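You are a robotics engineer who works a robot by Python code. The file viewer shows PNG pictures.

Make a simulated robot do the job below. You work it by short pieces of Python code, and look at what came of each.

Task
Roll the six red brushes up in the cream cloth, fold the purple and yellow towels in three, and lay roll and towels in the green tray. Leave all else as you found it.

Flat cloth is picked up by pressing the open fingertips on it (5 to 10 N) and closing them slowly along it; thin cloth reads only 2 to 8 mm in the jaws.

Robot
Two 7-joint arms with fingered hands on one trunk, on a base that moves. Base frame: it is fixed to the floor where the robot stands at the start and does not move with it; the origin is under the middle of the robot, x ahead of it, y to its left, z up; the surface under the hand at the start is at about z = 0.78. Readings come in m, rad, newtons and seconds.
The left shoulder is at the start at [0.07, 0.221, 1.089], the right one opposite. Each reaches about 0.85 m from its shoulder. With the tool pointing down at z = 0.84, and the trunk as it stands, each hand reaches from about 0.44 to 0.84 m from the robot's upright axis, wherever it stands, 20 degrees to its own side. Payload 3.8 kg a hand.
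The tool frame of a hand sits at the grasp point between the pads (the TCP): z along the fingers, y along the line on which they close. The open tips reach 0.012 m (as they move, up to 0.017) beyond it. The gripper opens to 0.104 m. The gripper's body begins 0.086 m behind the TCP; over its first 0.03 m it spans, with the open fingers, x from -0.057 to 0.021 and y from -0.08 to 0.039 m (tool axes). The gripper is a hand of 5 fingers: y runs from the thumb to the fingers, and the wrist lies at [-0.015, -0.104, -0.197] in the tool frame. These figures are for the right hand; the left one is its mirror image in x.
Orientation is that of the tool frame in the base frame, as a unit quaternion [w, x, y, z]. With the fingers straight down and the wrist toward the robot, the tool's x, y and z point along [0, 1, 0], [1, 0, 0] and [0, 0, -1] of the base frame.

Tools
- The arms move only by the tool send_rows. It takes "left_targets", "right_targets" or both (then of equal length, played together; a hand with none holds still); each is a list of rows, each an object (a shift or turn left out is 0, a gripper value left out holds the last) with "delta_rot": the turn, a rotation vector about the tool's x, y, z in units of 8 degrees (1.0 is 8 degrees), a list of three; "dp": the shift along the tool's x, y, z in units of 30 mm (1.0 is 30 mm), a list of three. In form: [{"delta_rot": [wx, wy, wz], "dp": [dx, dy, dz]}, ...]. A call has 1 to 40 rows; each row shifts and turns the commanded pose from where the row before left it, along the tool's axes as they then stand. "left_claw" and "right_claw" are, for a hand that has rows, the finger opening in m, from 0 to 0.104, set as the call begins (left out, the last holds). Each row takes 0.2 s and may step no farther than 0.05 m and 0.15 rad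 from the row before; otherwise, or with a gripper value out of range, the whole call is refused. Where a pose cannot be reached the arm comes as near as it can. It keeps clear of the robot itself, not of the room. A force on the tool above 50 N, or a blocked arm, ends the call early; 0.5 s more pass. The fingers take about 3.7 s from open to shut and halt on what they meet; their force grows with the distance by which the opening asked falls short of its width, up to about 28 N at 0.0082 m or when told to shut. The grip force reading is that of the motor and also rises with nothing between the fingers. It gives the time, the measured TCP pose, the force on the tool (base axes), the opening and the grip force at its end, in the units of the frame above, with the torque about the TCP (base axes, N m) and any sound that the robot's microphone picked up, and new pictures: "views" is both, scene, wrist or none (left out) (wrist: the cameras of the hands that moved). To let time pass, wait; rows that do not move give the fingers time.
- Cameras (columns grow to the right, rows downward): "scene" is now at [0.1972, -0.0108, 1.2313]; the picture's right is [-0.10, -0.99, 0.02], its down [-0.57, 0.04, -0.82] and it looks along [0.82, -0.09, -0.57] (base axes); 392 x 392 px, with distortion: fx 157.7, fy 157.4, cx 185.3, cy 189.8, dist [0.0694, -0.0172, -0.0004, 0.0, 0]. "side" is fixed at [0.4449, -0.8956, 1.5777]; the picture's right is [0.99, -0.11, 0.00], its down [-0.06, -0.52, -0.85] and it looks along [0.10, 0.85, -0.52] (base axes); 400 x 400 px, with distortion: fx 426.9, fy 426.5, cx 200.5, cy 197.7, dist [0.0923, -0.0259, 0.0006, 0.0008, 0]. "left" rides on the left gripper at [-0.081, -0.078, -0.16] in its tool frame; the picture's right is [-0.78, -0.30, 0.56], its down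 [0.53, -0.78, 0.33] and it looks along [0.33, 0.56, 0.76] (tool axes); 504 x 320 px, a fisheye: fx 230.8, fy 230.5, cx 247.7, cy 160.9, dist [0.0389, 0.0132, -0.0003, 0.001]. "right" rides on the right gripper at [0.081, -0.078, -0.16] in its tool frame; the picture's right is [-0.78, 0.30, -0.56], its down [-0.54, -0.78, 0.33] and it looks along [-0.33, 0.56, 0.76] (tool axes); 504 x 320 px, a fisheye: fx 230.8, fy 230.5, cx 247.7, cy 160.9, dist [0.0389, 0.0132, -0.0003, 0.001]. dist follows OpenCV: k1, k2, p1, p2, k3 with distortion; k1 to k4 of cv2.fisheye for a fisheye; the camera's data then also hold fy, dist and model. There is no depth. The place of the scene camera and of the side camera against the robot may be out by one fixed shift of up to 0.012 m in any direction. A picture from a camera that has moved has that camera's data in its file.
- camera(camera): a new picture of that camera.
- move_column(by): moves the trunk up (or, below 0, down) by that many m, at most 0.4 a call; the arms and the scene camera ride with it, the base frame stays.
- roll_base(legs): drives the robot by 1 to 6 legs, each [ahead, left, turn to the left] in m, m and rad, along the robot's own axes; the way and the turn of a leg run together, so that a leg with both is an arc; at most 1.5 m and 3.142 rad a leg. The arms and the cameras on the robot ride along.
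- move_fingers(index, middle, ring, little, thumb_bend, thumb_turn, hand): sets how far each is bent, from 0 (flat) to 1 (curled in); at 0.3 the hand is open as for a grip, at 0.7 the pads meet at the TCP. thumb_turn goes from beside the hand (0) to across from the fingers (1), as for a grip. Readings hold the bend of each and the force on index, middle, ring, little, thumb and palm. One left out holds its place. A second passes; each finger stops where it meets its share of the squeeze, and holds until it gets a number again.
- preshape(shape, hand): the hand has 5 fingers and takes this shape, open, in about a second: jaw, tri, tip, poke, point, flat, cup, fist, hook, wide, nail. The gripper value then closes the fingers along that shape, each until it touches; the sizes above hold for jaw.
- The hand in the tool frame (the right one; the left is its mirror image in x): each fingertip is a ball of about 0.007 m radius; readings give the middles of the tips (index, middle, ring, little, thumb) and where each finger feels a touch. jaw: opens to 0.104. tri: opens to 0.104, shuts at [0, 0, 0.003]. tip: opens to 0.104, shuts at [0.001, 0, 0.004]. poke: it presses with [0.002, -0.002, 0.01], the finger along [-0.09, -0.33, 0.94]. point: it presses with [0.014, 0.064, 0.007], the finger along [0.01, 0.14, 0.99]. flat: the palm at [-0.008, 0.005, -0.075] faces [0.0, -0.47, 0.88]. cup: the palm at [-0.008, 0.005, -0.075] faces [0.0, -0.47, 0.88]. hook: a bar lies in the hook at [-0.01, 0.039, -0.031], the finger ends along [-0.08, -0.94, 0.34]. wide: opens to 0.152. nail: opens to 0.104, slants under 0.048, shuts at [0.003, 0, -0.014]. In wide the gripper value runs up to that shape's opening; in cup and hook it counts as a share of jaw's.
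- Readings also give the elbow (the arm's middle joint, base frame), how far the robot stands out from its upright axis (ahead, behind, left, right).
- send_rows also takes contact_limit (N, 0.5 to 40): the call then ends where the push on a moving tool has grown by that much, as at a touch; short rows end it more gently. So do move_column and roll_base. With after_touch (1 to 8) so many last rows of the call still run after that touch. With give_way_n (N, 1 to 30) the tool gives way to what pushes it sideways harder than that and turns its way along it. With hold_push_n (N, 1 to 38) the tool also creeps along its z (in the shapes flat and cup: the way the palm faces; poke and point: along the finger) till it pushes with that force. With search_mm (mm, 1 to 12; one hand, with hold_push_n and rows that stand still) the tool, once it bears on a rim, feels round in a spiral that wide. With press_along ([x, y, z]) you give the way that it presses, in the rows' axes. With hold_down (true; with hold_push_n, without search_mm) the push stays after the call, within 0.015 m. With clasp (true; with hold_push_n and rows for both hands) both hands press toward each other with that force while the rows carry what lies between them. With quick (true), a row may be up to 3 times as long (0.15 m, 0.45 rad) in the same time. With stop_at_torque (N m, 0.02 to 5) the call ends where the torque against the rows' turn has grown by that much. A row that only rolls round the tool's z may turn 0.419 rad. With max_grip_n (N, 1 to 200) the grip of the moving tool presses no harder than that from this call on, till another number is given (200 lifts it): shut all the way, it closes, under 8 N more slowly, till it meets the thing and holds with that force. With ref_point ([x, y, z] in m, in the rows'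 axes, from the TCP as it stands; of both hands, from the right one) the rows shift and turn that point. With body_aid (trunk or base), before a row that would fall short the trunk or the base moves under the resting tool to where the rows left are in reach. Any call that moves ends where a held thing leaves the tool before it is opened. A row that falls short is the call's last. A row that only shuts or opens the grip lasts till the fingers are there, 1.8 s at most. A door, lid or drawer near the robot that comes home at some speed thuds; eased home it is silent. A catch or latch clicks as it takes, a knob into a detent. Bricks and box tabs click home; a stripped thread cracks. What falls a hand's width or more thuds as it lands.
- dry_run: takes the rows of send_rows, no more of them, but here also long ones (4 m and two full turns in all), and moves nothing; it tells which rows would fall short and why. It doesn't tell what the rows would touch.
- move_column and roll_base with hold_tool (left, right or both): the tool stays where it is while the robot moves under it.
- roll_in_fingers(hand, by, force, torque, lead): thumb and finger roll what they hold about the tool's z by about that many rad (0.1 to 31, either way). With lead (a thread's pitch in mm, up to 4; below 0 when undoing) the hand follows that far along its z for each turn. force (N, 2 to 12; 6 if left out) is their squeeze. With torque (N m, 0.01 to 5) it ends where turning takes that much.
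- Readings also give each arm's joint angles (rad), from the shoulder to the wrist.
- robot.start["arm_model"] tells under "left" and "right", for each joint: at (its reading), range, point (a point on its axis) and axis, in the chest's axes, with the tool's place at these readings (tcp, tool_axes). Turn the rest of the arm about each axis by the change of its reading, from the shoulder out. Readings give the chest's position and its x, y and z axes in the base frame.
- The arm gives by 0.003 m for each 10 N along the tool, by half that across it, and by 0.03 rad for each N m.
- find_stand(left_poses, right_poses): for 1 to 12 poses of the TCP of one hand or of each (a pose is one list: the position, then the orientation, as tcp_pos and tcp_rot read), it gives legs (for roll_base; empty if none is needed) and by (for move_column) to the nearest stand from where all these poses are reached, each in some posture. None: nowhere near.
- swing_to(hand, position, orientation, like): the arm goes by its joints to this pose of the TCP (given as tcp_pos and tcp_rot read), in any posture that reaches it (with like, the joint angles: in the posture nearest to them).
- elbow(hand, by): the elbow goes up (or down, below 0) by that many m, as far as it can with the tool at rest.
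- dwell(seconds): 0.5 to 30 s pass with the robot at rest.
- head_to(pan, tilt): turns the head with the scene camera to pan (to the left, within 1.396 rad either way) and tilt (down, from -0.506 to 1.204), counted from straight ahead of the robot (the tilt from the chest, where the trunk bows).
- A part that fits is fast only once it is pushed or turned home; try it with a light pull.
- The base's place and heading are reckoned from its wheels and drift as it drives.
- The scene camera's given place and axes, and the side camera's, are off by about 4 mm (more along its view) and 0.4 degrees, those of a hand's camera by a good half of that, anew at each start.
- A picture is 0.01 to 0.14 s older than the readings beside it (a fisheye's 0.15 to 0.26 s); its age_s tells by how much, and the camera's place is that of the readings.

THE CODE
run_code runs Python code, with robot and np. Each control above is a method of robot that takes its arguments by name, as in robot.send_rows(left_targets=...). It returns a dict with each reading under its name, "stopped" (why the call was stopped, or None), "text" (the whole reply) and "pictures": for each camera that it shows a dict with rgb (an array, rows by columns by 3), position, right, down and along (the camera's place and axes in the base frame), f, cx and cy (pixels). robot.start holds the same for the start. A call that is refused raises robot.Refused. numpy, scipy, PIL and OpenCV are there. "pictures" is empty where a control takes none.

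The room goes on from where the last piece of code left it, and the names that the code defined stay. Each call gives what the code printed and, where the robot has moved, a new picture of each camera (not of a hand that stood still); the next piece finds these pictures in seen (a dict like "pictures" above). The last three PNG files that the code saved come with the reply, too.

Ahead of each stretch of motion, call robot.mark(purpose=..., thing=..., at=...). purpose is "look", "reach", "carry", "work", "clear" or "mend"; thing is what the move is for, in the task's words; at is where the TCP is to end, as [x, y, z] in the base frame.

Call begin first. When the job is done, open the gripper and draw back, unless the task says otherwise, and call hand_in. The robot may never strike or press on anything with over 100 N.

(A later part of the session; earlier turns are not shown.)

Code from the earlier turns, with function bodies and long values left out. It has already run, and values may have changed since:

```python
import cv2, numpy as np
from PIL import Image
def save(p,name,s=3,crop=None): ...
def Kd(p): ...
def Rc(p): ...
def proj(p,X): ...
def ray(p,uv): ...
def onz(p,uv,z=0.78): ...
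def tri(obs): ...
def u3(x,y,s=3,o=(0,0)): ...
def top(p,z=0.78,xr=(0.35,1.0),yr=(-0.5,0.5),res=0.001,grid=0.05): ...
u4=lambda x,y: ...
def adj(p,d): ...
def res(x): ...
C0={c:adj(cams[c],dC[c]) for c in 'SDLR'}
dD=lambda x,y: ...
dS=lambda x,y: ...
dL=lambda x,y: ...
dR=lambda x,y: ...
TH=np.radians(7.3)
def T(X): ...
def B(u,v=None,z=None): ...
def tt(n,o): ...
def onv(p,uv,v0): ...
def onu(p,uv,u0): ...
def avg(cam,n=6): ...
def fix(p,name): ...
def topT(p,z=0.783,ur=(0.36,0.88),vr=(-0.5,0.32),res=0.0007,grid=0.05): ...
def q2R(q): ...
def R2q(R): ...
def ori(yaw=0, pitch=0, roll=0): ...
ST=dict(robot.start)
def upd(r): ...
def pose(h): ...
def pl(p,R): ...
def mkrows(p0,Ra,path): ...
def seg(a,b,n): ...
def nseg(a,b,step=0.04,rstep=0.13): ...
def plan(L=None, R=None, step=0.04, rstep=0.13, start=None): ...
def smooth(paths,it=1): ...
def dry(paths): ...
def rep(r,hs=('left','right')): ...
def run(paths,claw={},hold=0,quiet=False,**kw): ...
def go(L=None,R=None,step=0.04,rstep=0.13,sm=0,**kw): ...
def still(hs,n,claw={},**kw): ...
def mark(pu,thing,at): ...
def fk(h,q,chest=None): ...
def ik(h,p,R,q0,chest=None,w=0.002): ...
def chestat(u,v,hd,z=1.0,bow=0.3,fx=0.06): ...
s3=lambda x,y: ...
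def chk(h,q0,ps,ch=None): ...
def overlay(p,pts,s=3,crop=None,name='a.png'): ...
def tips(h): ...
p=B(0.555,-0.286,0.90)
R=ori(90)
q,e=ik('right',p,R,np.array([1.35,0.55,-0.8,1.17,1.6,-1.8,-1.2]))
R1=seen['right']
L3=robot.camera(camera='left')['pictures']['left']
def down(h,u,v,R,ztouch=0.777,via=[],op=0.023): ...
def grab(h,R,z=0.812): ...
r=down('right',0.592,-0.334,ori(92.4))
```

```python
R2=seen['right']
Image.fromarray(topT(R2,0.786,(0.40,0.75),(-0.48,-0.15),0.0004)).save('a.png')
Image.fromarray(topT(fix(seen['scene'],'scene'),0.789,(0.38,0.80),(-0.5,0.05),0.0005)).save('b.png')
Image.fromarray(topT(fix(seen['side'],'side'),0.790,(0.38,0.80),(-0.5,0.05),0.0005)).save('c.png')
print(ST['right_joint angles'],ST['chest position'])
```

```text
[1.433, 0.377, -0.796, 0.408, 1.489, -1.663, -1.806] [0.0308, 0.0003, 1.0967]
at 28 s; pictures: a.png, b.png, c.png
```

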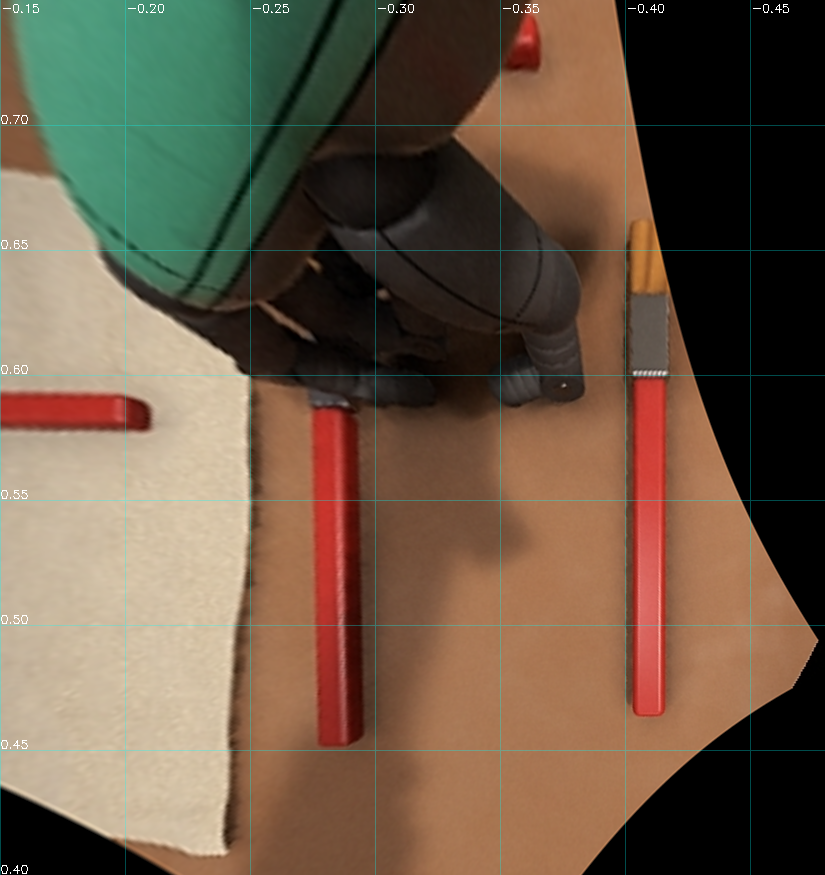

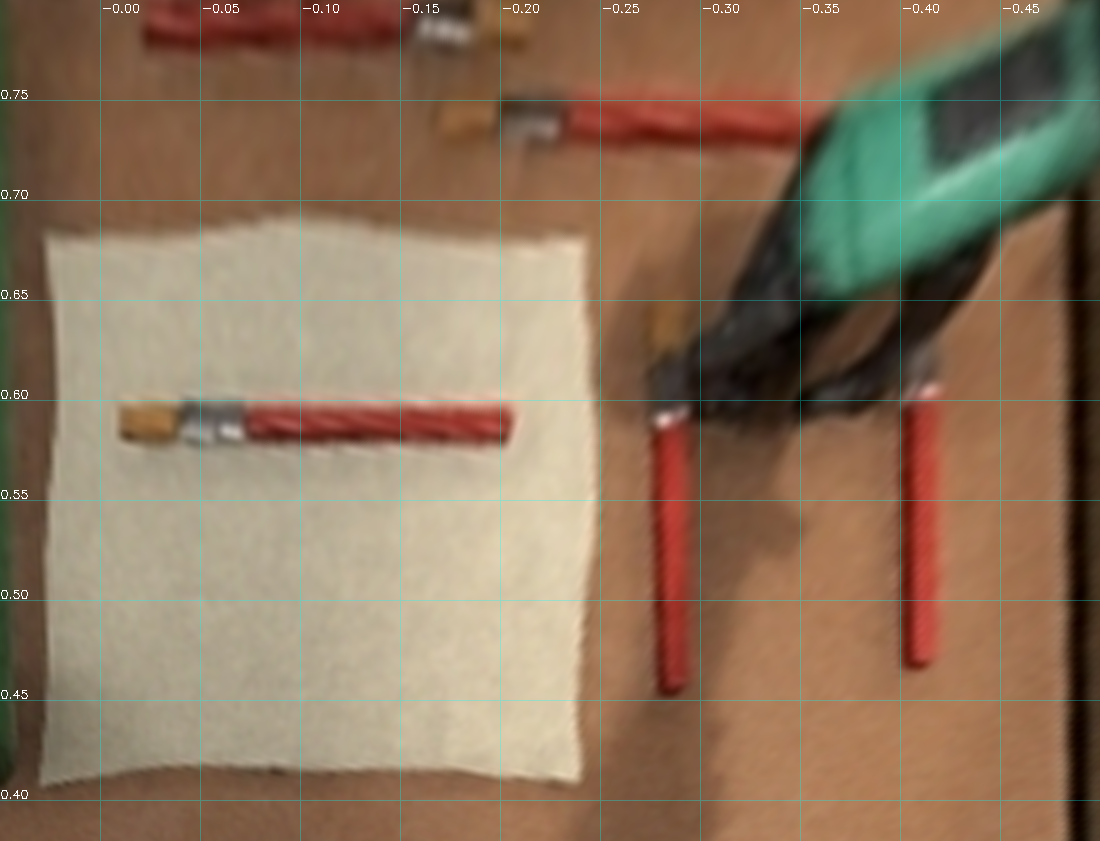

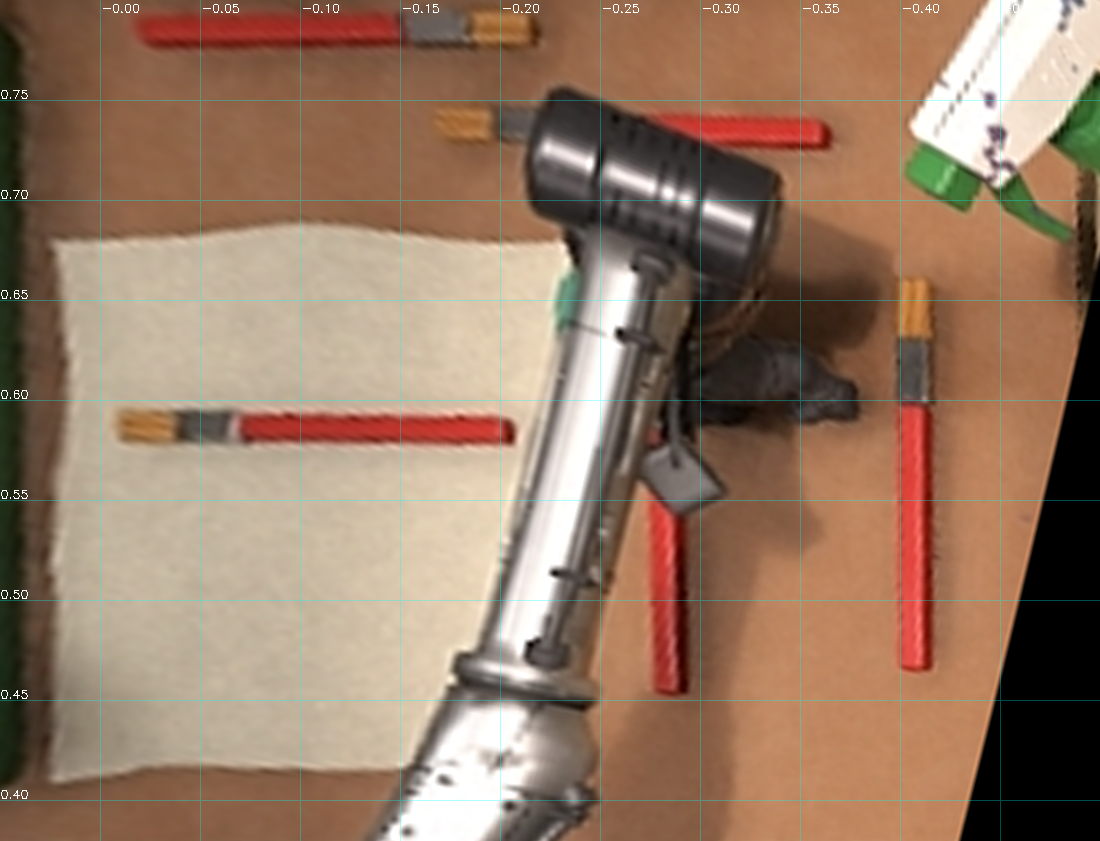

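```python
mark('mend','red brush',(0.556,-0.285,0.775))
r=go(R=[((0.592,-0.334,0.805),ori(92),0.015),((0.556,-0.285,0.805),ori(91),0.025)],sm=1,views='wrist')
Image.fromarray(topT(robot.camera(camera='right')['pictures']['right'],0.787,(0.40,0.75),(-0.48,-0.15),0.0004)).save('a.png')
```

```text
right T [ 0.5558 -0.2849  0.8054] F [-0.1  0.   0. ] gap 0.0225 gf 0.0 ff [0.0, 0.0, 0.0, 0.0, 0.0, 0.0]
t 30.0 stopped None ["right joints allow a turn about the tool's z of: [2.793, -0.873]"]
at 30 s; pictures: scene, right, side, a.png
```

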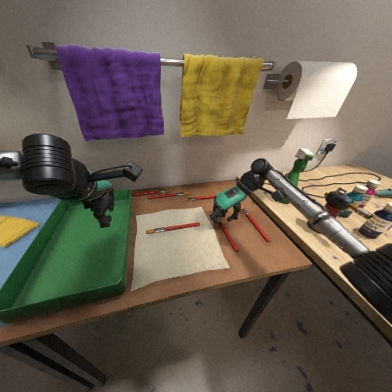

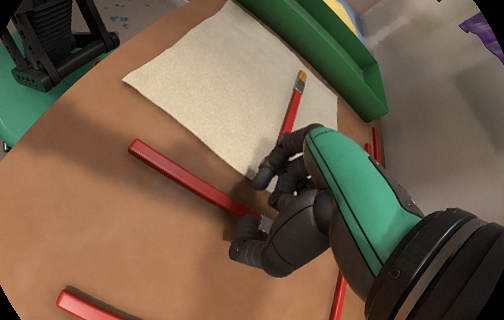

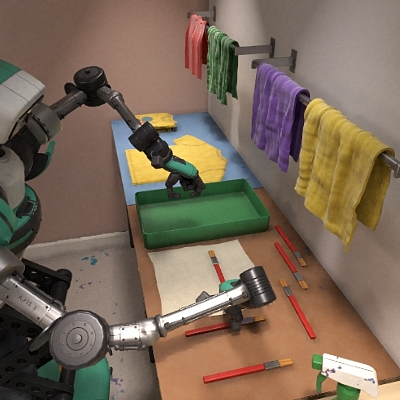

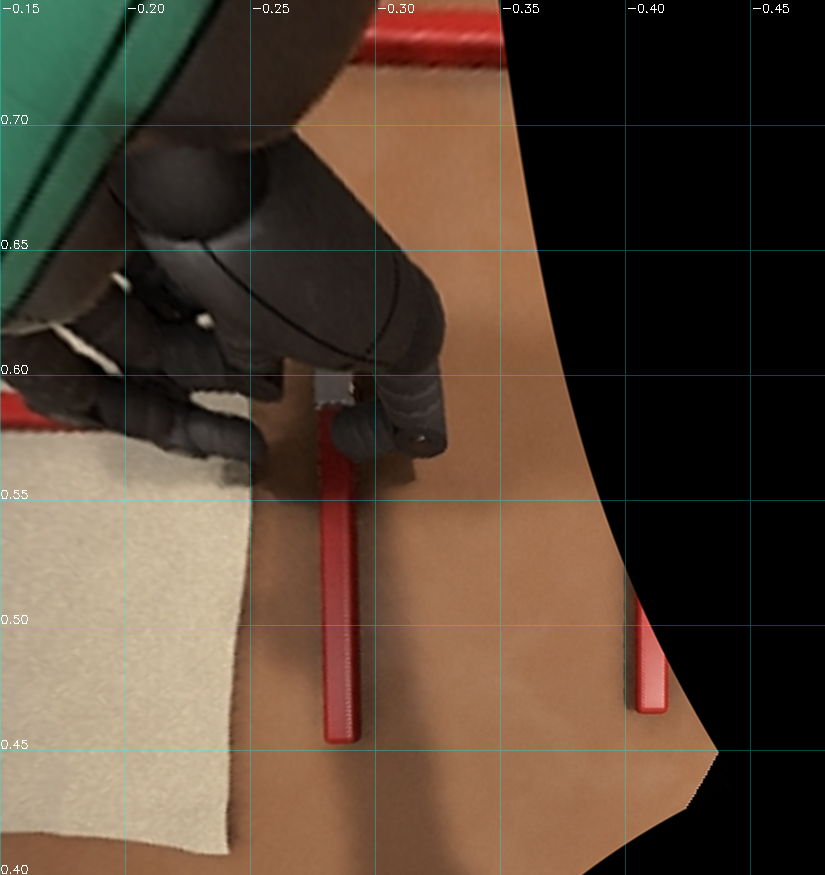

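```python
mark('reach','red brush',(0.556,-0.285,0.774))
go(R=[((0.556,-0.285,0.784),ori(91))],step=0.012,quiet=True)
r=go(R=[((0.556,-0.285,0.767),ori(91))],step=0.003,contact_limit=2.5)
mark('carry','red brush',(0.570,-0.112,0.787))
r=grab('right',ori(91));print(ST['right_fingertips'])
```

```text
right T [ 0.5562 -0.2835  0.774 ] F [-0.2  0.   1.5] gap 0.0228 gf 0.1 ff [1.3, 0.1, 0.0, 0.1, 0.1, 0.1]
t 33.0 stopped stopped in row 6 (right hand): the force on the tool changed by as much as was asked; the commanded pose now lies on the row's line, as far along as the tool got ["right joints allow a turn about the tool's z of: [2.967, -0.698]", "stopped in row 6 (right hand): the force on the tool changed by as much as was asked; the commanded pose now lies on the row's line, as far along as the tool got"]
right T [ 0.5563 -0.284   0.7742] F [-0.1  0.2  3.2] gap 0.0083 gf 6.1 ff [8.6, 0.0, 0.0, 0.0, 6.1, 0.0]
t 34.9 stopped None ["right joints allow a turn about the tool's z of: [2.967, -0.698]"]
right T [ 0.5562 -0.2849  0.8105] F [-0.2  0.1 -0.2] gap 0.008 gf 5.9 ff [6.2, 0.0, 0.1, 0.0, 6.2, 0.1]
t 36.4 stopped None ["right joints allow a turn about the tool's z of: [2.793, -0.873]"]
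[[0.003, 0.0103, -0.0132], [-0.0092, -0.0023, -0.0575], [-0.025, -0.0047, -0.066], [-0.037, -0.0054, -0.0701], [0.0025, -0.0136, -0.0148]]
at 36 s; pictures: scene, right, side
```

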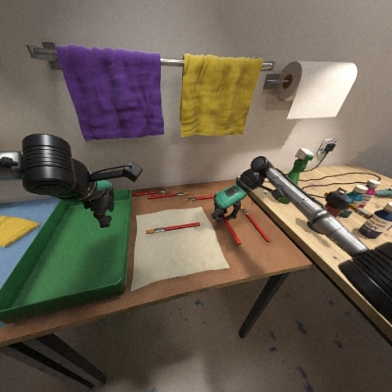

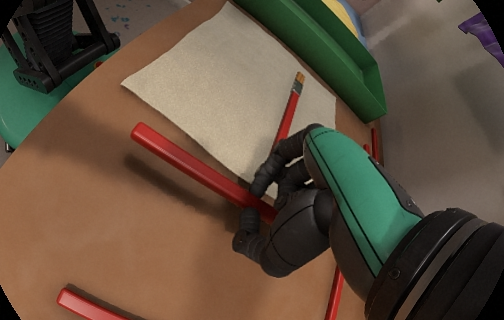

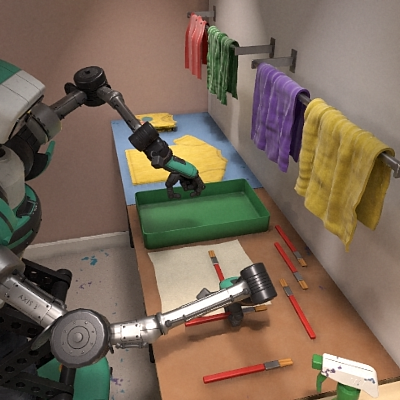

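```python
pa=smooth(plan(R=[((0.56,-0.24,0.835),ori(70)),((0.571,-0.125,0.83),ori(5)),((0.571,-0.116,0.80),ori(0),0.015)],step=0.03),1);print(dry(pa))
r=run(pa);print(ST['right_joint angles'])
Rp_=robot.camera(camera='right')['pictures']['right']
save(Rp_,'a.png',3)
overlay(fix(robot.camera(camera='side')['pictures']['side'],'side'),tips('right'),8,(150,220,290,340),'c.png')
Image.fromarray(np.vstack([topT(Rp_,z,(0.53,0.63),(-0.25,0.02),0.0003,0.01) for z in(0.790,0.814)])).save('b.png')
```

```text
every row is in reach
right fingertips at the last pose, as now bent (base frame): [[0.59, -0.038, 0.813], [0.58, -0.052, 0.858], [0.579, -0.068, 0.866], [0.579, -0.08, 0.87], [0.566, -0.041, 0.815]]
right T [ 0.5709 -0.1153  0.8006] F [ 0.2  0.1 -0.1] gap 0.008 gf 6.4 ff [5.3, 0.1, 0.1, 0.0, 5.3, 0.1]
t 39.8 stopped None ["right joints allow a turn about the tool's z of: [1.047, -2.269]"]
[0.986, 0.403, -0.878, 1.745, 0.408, -1.454, 0.77]
at 40 s; pictures: scene, right, side, a.png, c.png, b.png
```

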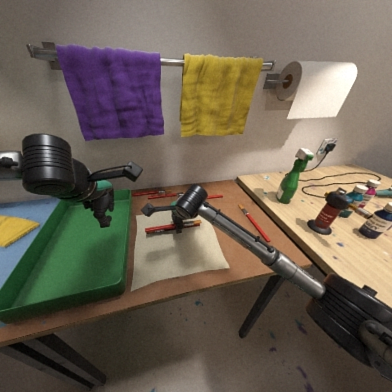

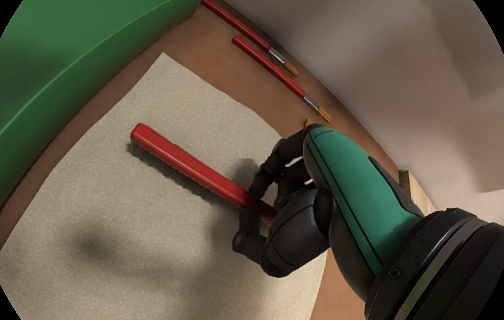

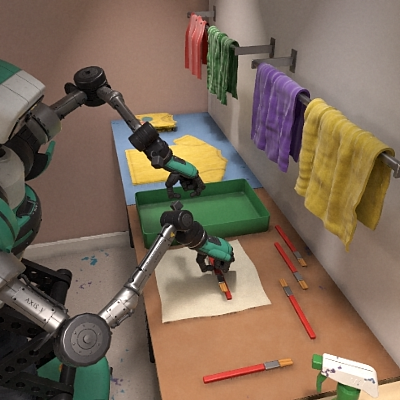

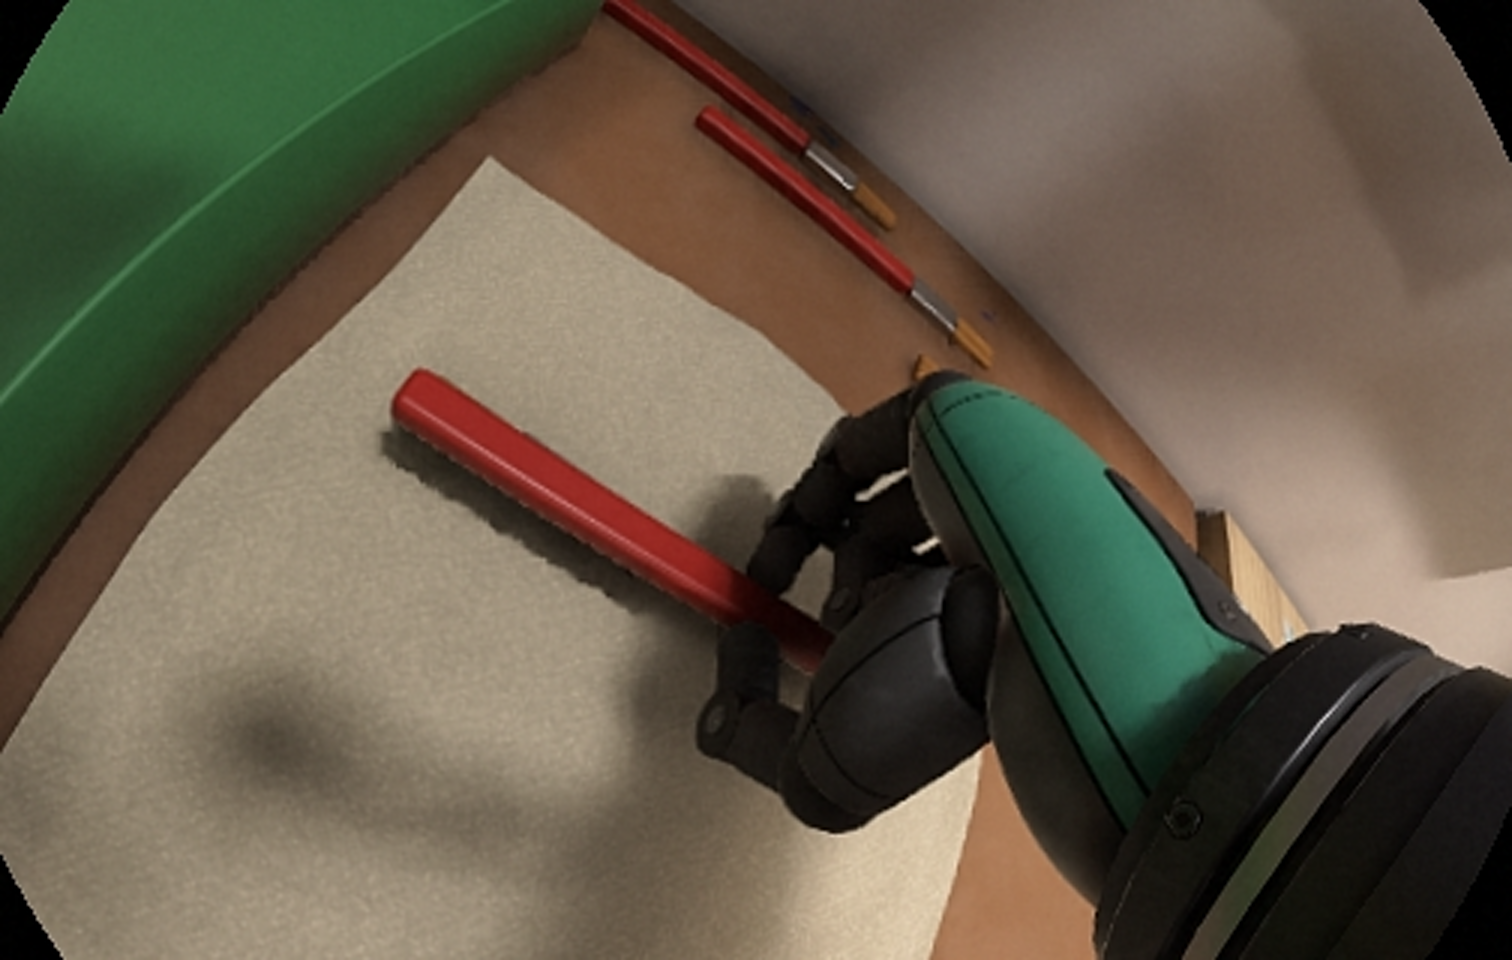

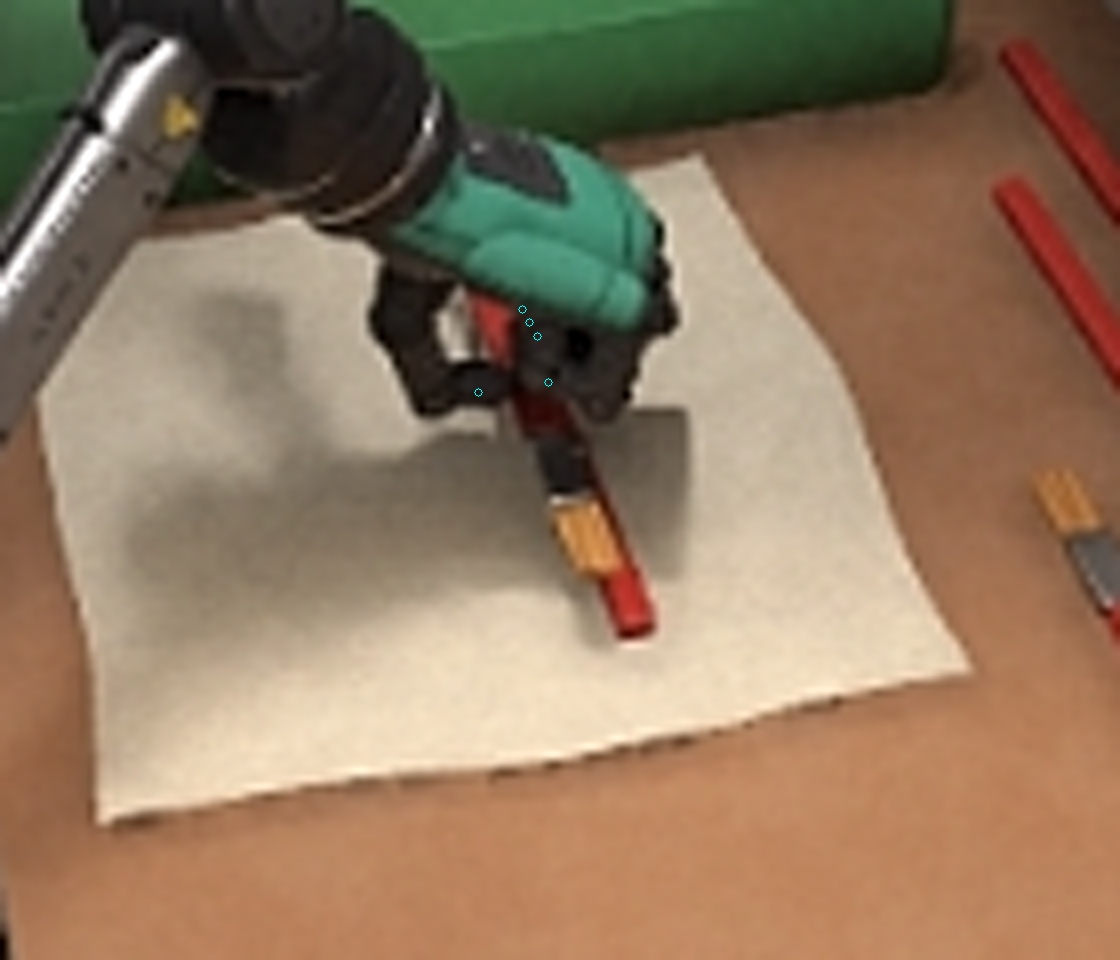

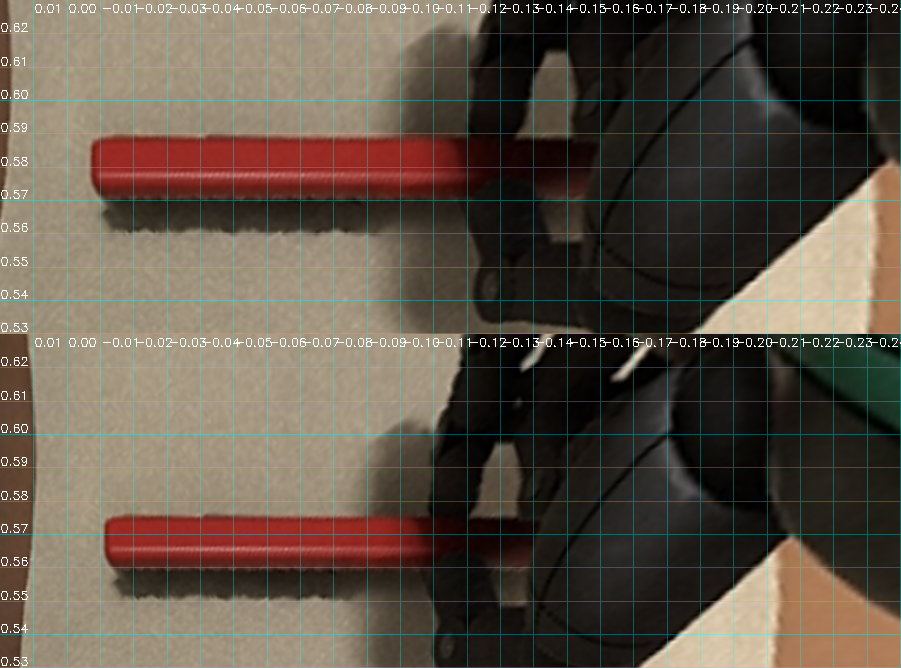

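```python
r=go(R=[((0.5675,-0.1155,0.7835),ori(0))],step=0.005,contact_limit=1.5)
mark('clear','red brush',(0.5675,-0.1155,0.83))
r=still(['right'],1,claw={'right':0.023},quiet=True)
r=go(R=[((0.5675,-0.1155,0.82),ori(),0.015),((0.55,-0.20,0.87),ori(35))],sm=1)
Image.fromarray(topT(robot.camera(camera='right')['pictures']['right'],0.790,(0.5,0.7),(-0.26,0.04),0.0003,0.02)).save('b.png')
```

```text
right T [ 0.5673 -0.116   0.784 ] F [0.  0.2 1.3] gap 0.0083 gf 6.0 ff [7.4, 0.0, 0.1, 0.0, 5.9, 0.1]
t 41.4 stopped stopped in row 4 (right hand): the force on the tool changed by as much as was asked; the commanded pose now lies on the row's line, as far along as the tool got ["right joints allow a turn about the tool's z of: [1.047, -2.269]", "stopped in row 4 (right hand): the force on the tool changed by as much as was asked; the commanded pose now lies on the row's line, as far along as the tool got"]
right T [ 0.5505 -0.2006  0.8702] F [ 0.1  0.1 -0.1] gap 0.0237 gf 0.0 ff [0.1, 0.0, 0.0, 0.0, 0.0, 0.1]
t 45.2 stopped None ["right joints allow a turn about the tool's z of: [1.396, -2.618]"]
at 45 s; pictures: scene, right, side, b.png
```

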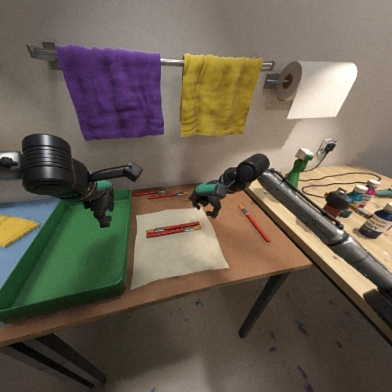

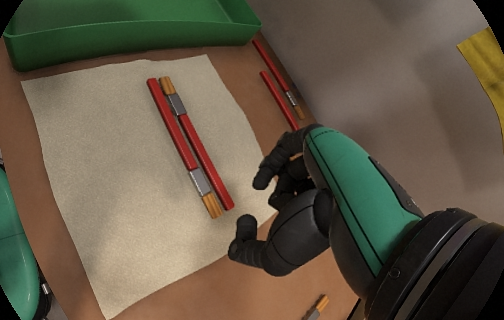

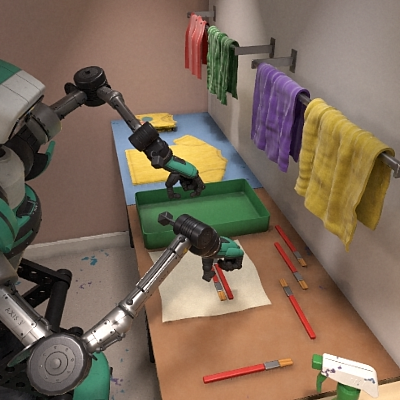

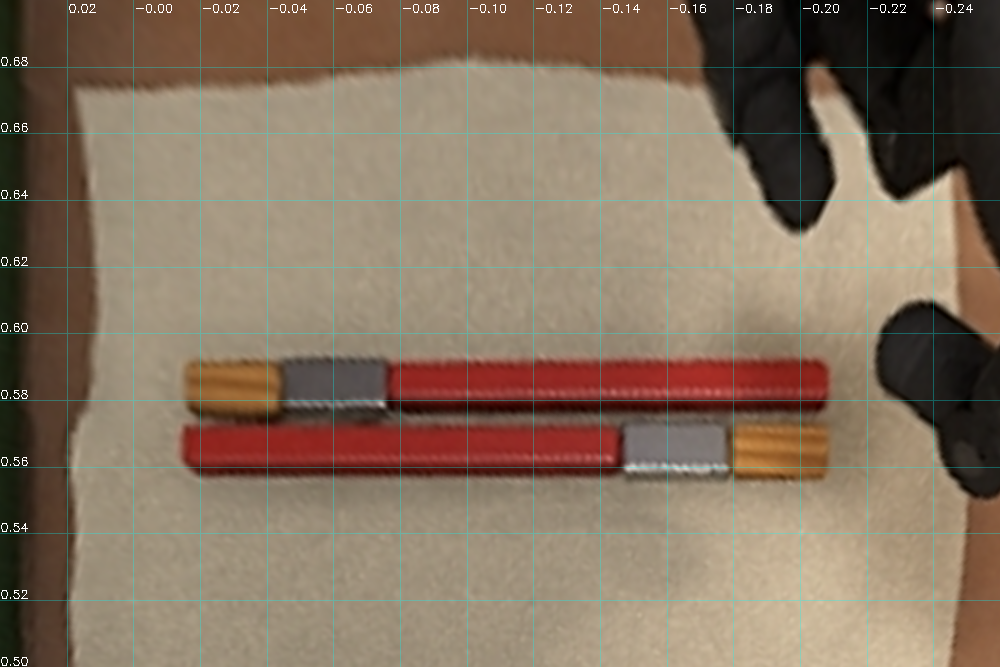

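```python
print('foot R',T(onz(*s3(727,1008),0.0)),T(onz(*dR(575,960),0.0)))
print('foot L',T(onz(*s3(308,1150),0.0)),T(onz(*s3(275,1165),0.0)))
print('side feet',T(onz(C0['D'],u3(455,1087),0.0)),T(onz(C0['D'],u3(397,742),0.0)))
Image.fromarray(np.hstack([topT(c,0.15,(-0.1,0.7),(-0.7,0.5),0.0016,0.1) for c in (C0['R'],R1)])).save('a.png')
Image.fromarray(topT(C0['R'],0.80,(0.0,0.9),(-1.0,-0.3),0.001,0.1)).save('b.png')
```

```text
foot R [ 0.4136 -0.4688  0.    ] [ 0.4227 -0.4673  0.    ]
foot L [0.4103 0.276  0.    ] [0.406 0.323 0.   ]
side feet [0.4096 0.2663 0.    ] [0.4113 1.0687 0.    ]
at 45 s; pictures: a.png, b.png
```

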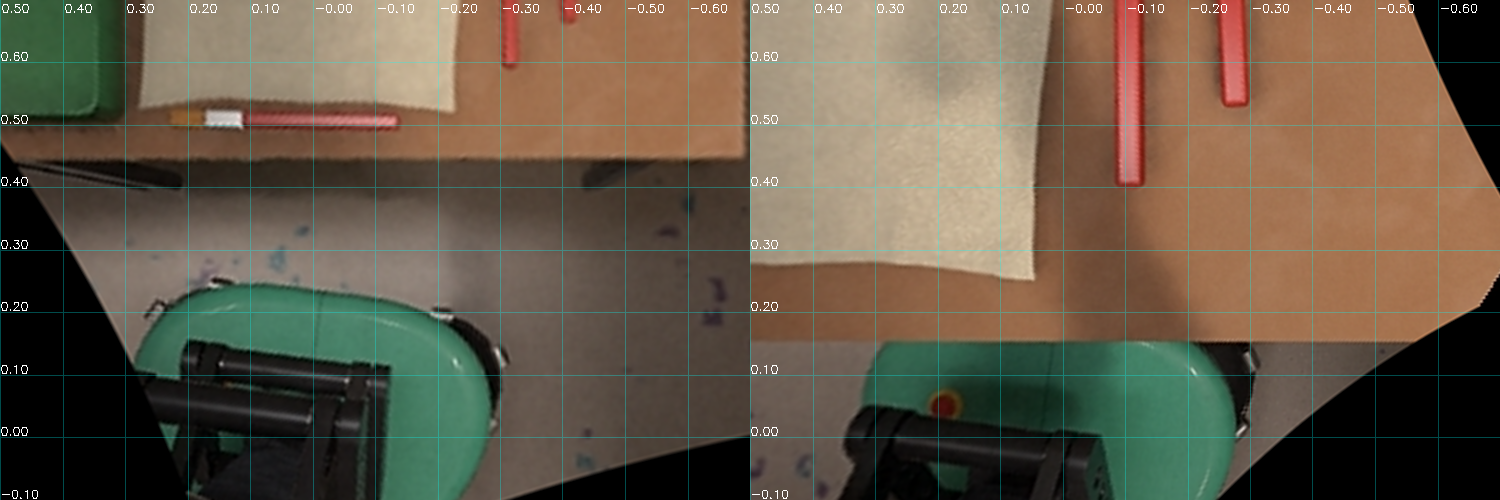

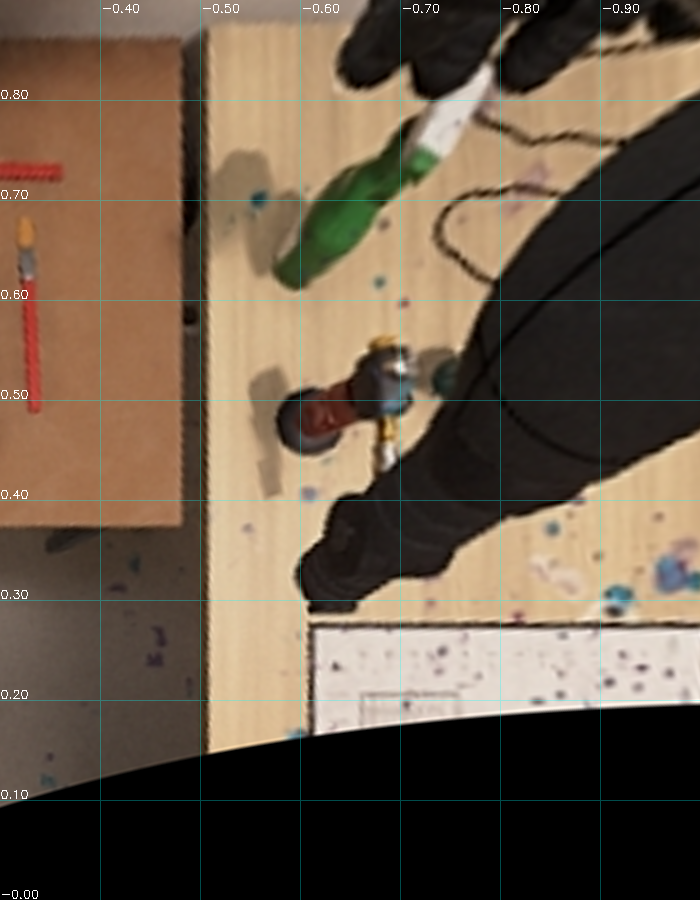

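```python
print(T(ST['right_elbow']),ST['right_joint angles'],T(ST['left_elbow']),ST['left_joint angles'])
for v0 in(-0.11,-0.08):
    ch=chestat(0.12,v0,0,1.097,0.21,0.031)
    print(T(fk('right',ST['right_joint angles'],ch)[2][[3,5]]),T(fk('right',ST['right_joint angles'],ch)[0]))
    chk('right',np.array(ST['right_joint angles']),[((0.738,-0.268,0.785),ori()),((0.788,-0.145,0.785),ori())],ch)
    chk('left',np.array(ST['left_joint angles']),[((0.563,-0.409,0.778),ori(-90)),((0.824,-0.035,0.778),ori())],ch)
tt('nozzle',[s3(1105,652),dR(968,985)])
```

```text
[ 0.2064 -0.4197  0.941 ] [1.018, 0.679, -0.644, 1.791, 1.054, -1.365, -0.014] [0.3141 0.3903 1.171 ] [2.239, 0.873, -1.937, 2.128, 1.166, -1.293, 1.454]
[[ 0.3786 -0.5007  0.9413]
 [ 0.6238 -0.3212  1.0681]] [ 0.6917 -0.2399  0.871 ]
right (0.738, -0.268, 0.785) [ 0.9   0.55 -0.7   1.68  0.45 -1.36  0.66] 0.0 elbow [ 0.3723 -0.4672  0.9035] wrist [ 0.6336 -0.2829  0.9823]
right (0.788, -0.145, 0.785) [ 1.13  0.2  -0.87  1.28  0.34 -1.32  0.75] 0.0 elbow [ 0.4326 -0.3659  0.9275] wrist [ 0.6836 -0.16    0.9823]
left (0.563, -0.409, 0.778) [ 1.52 -0.3  -1.6   0.94  1.59 -0.85 -0.42] 0.0002 elbow [ 0.4504 -0.0036  1.0178] wrist [ 0.5777 -0.3044  0.9753]
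left (0.824, -0.035, 0.778) [ 1.79  0.31 -1.96  1.12  1.15 -0.83  1.09] 0.0001 elbow [0.4761 0.1755 1.0802] wrist [ 0.7195 -0.02    0.9753]
[[ 0.3786 -0.4707  0.9413]
 [ 0.6238 -0.2912  1.0681]] [ 0.6917 -0.2099  0.871 ]
right (0.738, -0.268, 0.785) [ 0.88  0.61 -0.66  1.69  0.5  -1.33  0.62] 0.0 elbow [ 0.3623 -0.4537  0.9069] wrist [ 0.6336 -0.2829  0.9823]
right (0.788, -0.145, 0.785) [ 1.1   0.27 -0.84  1.33  0.37 -1.32  0.72] 0.0 elbow [ 0.426  -0.3564  0.9234] wrist [ 0.6836 -0.1599  0.9823]
left (0.563, -0.409, 0.778) [ 1.49 -0.38 -1.57  0.84  1.55 -0.84 -0.44] 0.0088 elbow [0.4388 0.005  1.0138] wrist [ 0.5718 -0.2935  0.9735]
left (0.824, -0.035, 0.778) [ 1.78  0.23 -1.95  1.06  1.15 -0.85  1.11] 0.0001 elbow [0.4802 0.1823 1.0769] wrist [ 0.7195 -0.02    0.9753]
nozzle [ 0.4842 -0.5567  0.9231] table [ 0.4095 -0.6137  0.9231] [0.0057, 0.0057]
at 45 s; pictures: none, as the robot has not moved
```

```python
def drive(u,v,hd=0,**kw):
    x,y,th=ST['robot x, y, heading'];d=B(u,v,0)[:2]-[x,y];dth=TH+np.radians(hd)-th
    a=th+dth/2;l=np.array([[np.cos(a),np.sin(a)],[-np.sin(a),np.cos(a)]])@d/np.sinc(dth/2/np.pi)
    r=upd(robot.roll_base(legs=[[float(l[0]),float(l[1]),float(dth)]],**kw));rep(r)
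    x,y,th=ST['robot x, y, heading'];print('base',T([x,y,0]),np.degrees(th-TH));return r
mark('reach','red brush',(0.738,-0.268,0.775))
go(R=[((0.56,-0.215,0.86),ori(-7))],quiet=True)
r=drive(0.12,-0.11)
print(T(ST['right_elbow']))
```

```text
left T [0.6335 0.0273 0.93  ] F [-0.1  0.3 -0.3] gap 0.0251 gf 0.1 ff [0.0, 0.0, 0.1, 0.0, 0.1, 0.0]
right T [ 0.6974 -0.2512  0.8593] F [ 0.1 -0.   0. ] gap 0.0237 gf 0.0 ff [0.0, 0.1, 0.0, 0.1, 0.0, 0.0]
t 48.8 stopped None []
base [ 0.1165 -0.104   0.    ] -0.3099148994039575
[ 0.377  -0.4798  0.9299]
at 49 s; pictures: scene, right, left, side
```

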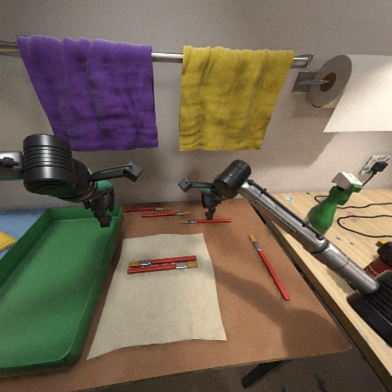

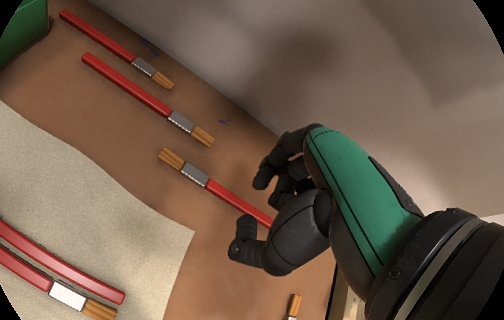

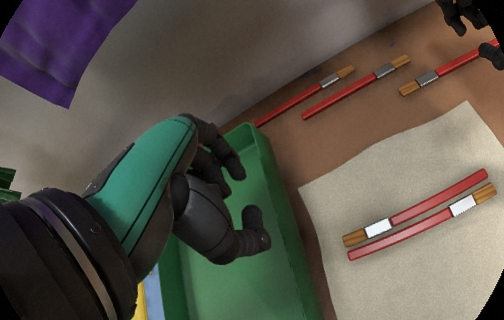

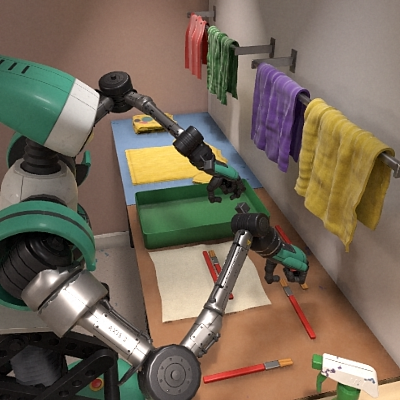

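```python
Image.fromarray(topT(seen['right'],0.788,(0.53,0.9),(-0.44,0.1),0.0004,0.02)).save('a.png')
Image.fromarray(topT(seen['left'],0.793,(0.53,0.9),(-0.44,0.1),0.0004,0.02)).save('b.png')
# scene camera correction rides with the robot
Image.fromarray(topT(fix(seen['scene'],'scene'),0.79,(0.38,0.9),(-0.5,0.1),0.0005)).save('c.png')
```

```text
at 49 s; pictures: a.png, b.png, c.png
```

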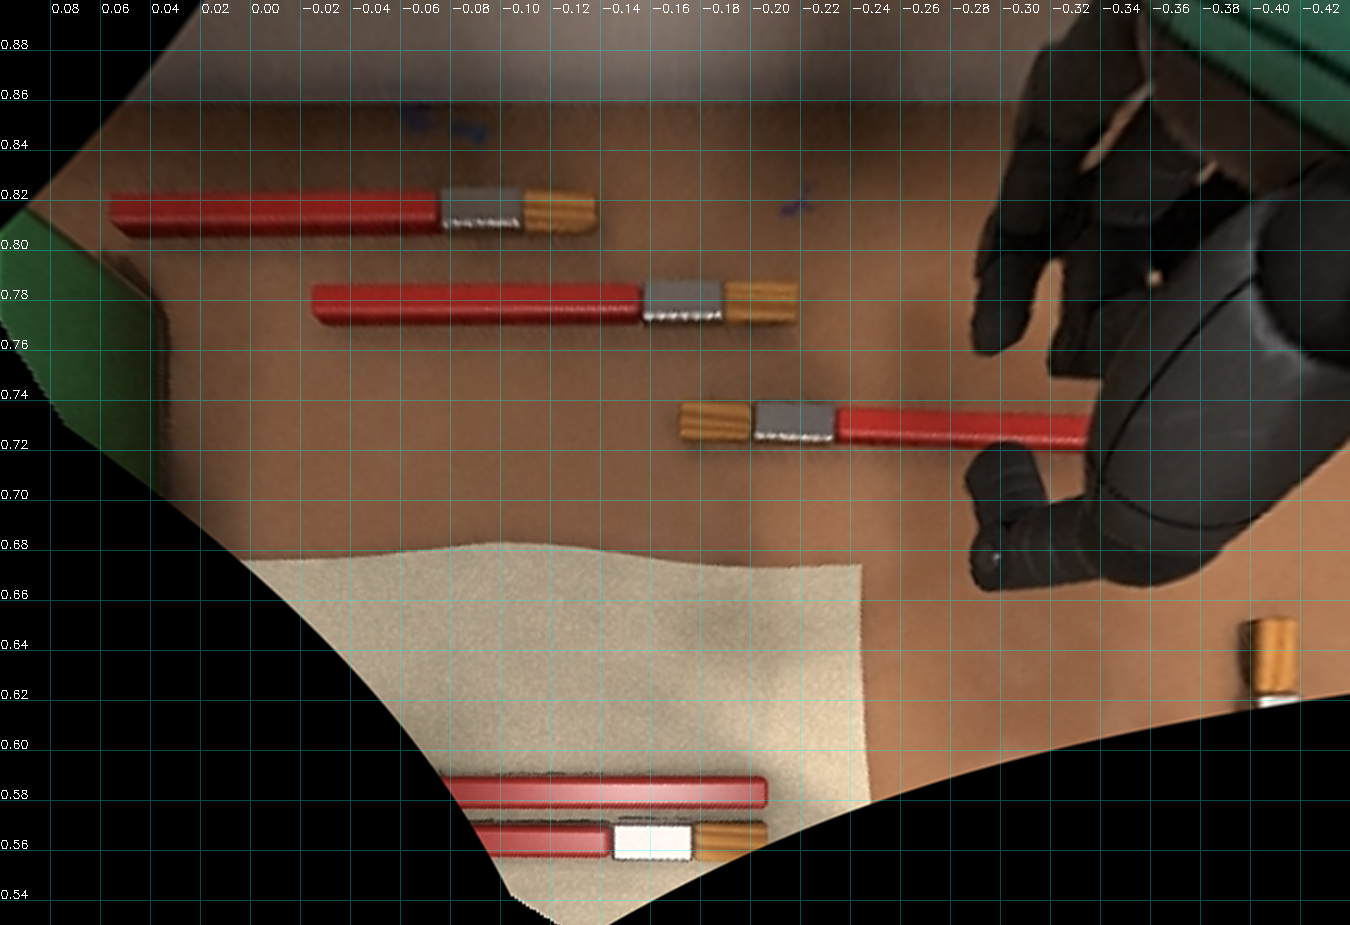

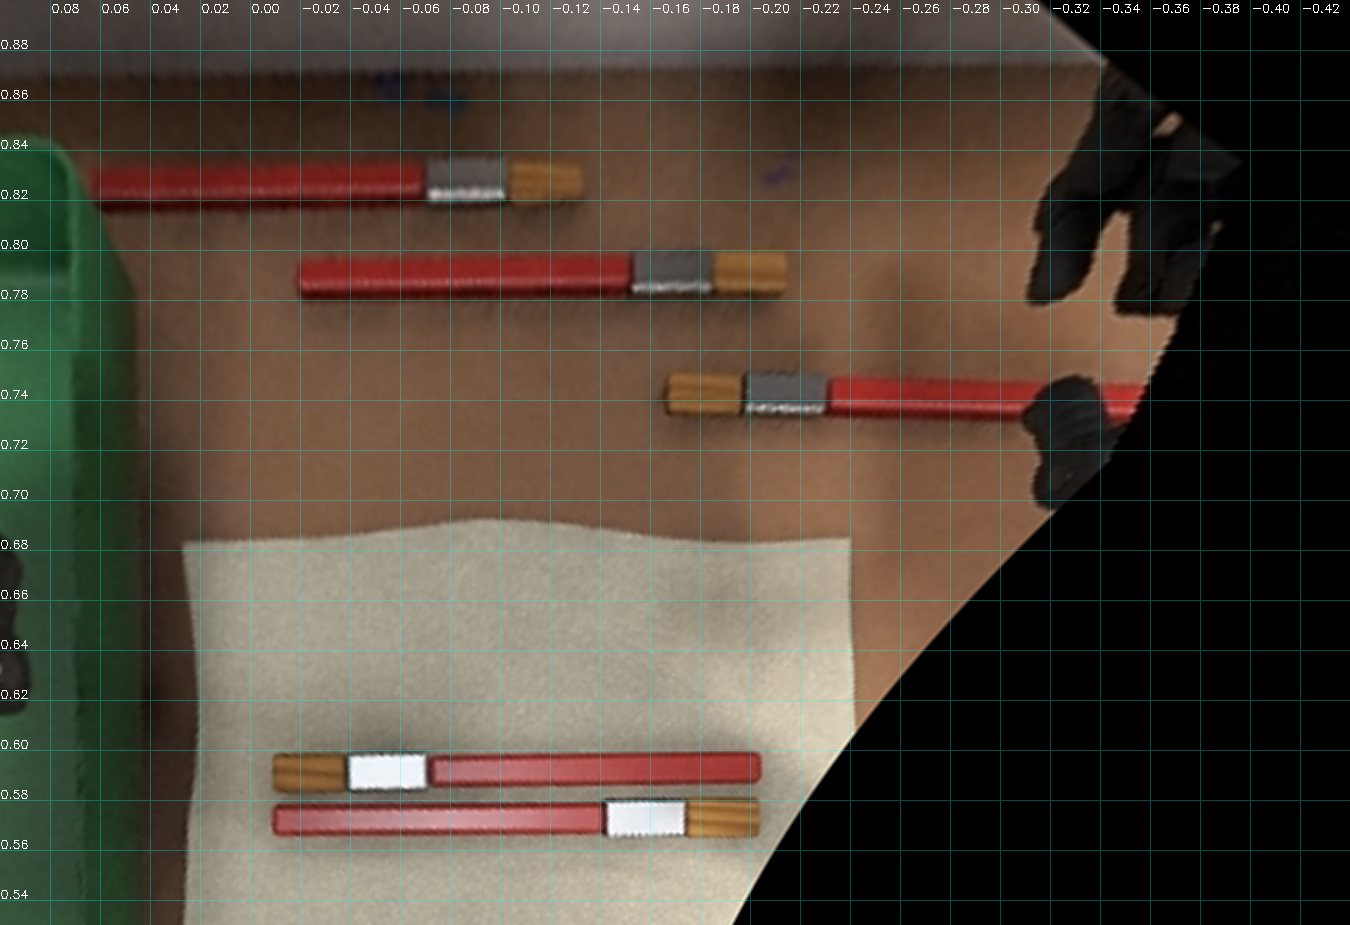

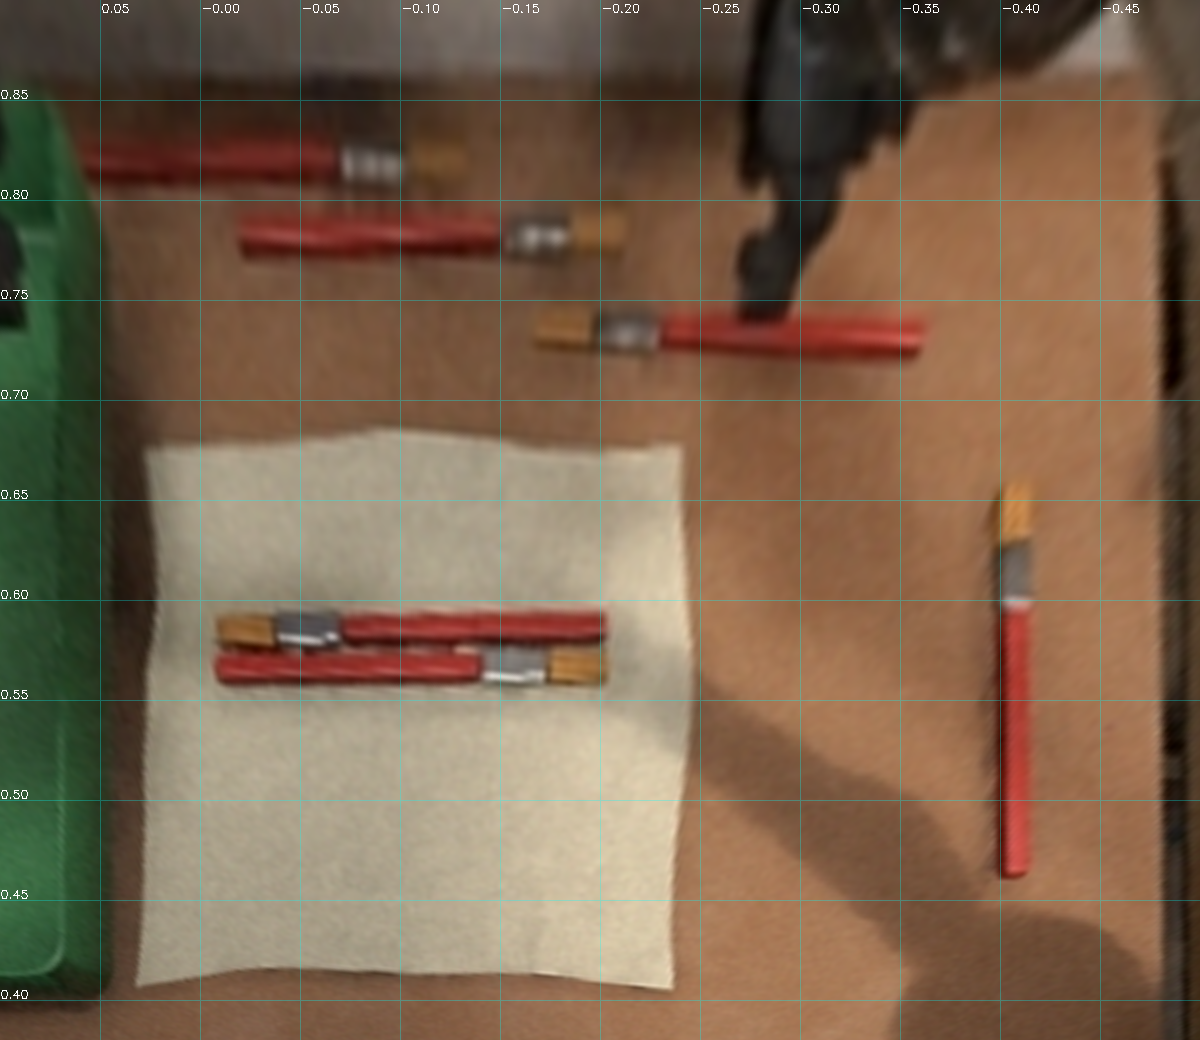

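```python
def down(h,u,v,R,ztouch,via=[]):
    k='L' if h=='left' else 'R'
    pa=smooth(plan(**{k:via+[((u,v,0.82),R),((u,v,ztouch+0.012),R,0.015)]},step=0.035),1)
    d=dry(pa)
    if 'every row' not in d: print(d);return None
    run(pa,quiet=True)
    return go(**{k:[((u,v,ztouch-0.007),R)]},step=0.003,contact_limit=2.2)
mark('reach','red brush',(0.733,-0.270,0.774))
r=down('right',0.733,-0.270,ori(-1.3),0.774)
if r and ST['right_tcp_pos'][2]<0.778:
    mark('carry','red brush',(0.566,-0.114,0.785))
    r=grab('right',ori(-1.3));print(ST['right_fingertips'])
    Image.fromarray(topT(robot.camera(camera='right')['pictures']['right'],ST['right_tcp_pos'][2]+0.014,(0.68,0.8),(-0.32,-0.12),0.0002,0.01)).save('a.png')
```

```text
right T [ 0.7338 -0.2702  0.7752] F [ 0.   0.  -0.1] gap 0.0228 gf 0.1 ff [0.1, 0.0, 0.1, 0.0, 0.1, 0.1]
t 52.0 stopped stopped in row 7 (right hand): the force on the tool changed by as much as was asked; the commanded pose now lies on the row's line, as far along as the tool got ["right joints allow a turn about the tool's z of: [1.396, -1.92]", "stopped in row 7 (right hand): the force on the tool changed by as much as was asked; the commanded pose now lies on the row's line, as far along as the tool got"]
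right T [ 0.734  -0.2704  0.7749] F [-0.3 -1.   3.4] gap 0.0083 gf 6.6 ff [8.0, 0.0, 0.0, 0.0, 6.6, 0.0]
t 54.2 stopped None ["right joints allow a turn about the tool's z of: [1.396, -1.92]"]
right T [ 0.7339 -0.2701  0.8103] F [-0.2  0.  -0.1] gap 0.008 gf 6.3 ff [5.5, 0.1, 0.1, 0.0, 5.5, 0.1]
t 55.6 stopped None ["right joints allow a turn about the tool's z of: [2.094, -2.094]"]
[[0.0044, 0.0097, -0.0133], [-0.0081, -0.003, -0.0599], [-0.0254, -0.0035, -0.0667], [-0.0364, -0.0049, -0.0695], [0.0027, -0.0138, -0.0156]]
at 56 s; pictures: scene, right, side, a.png
```

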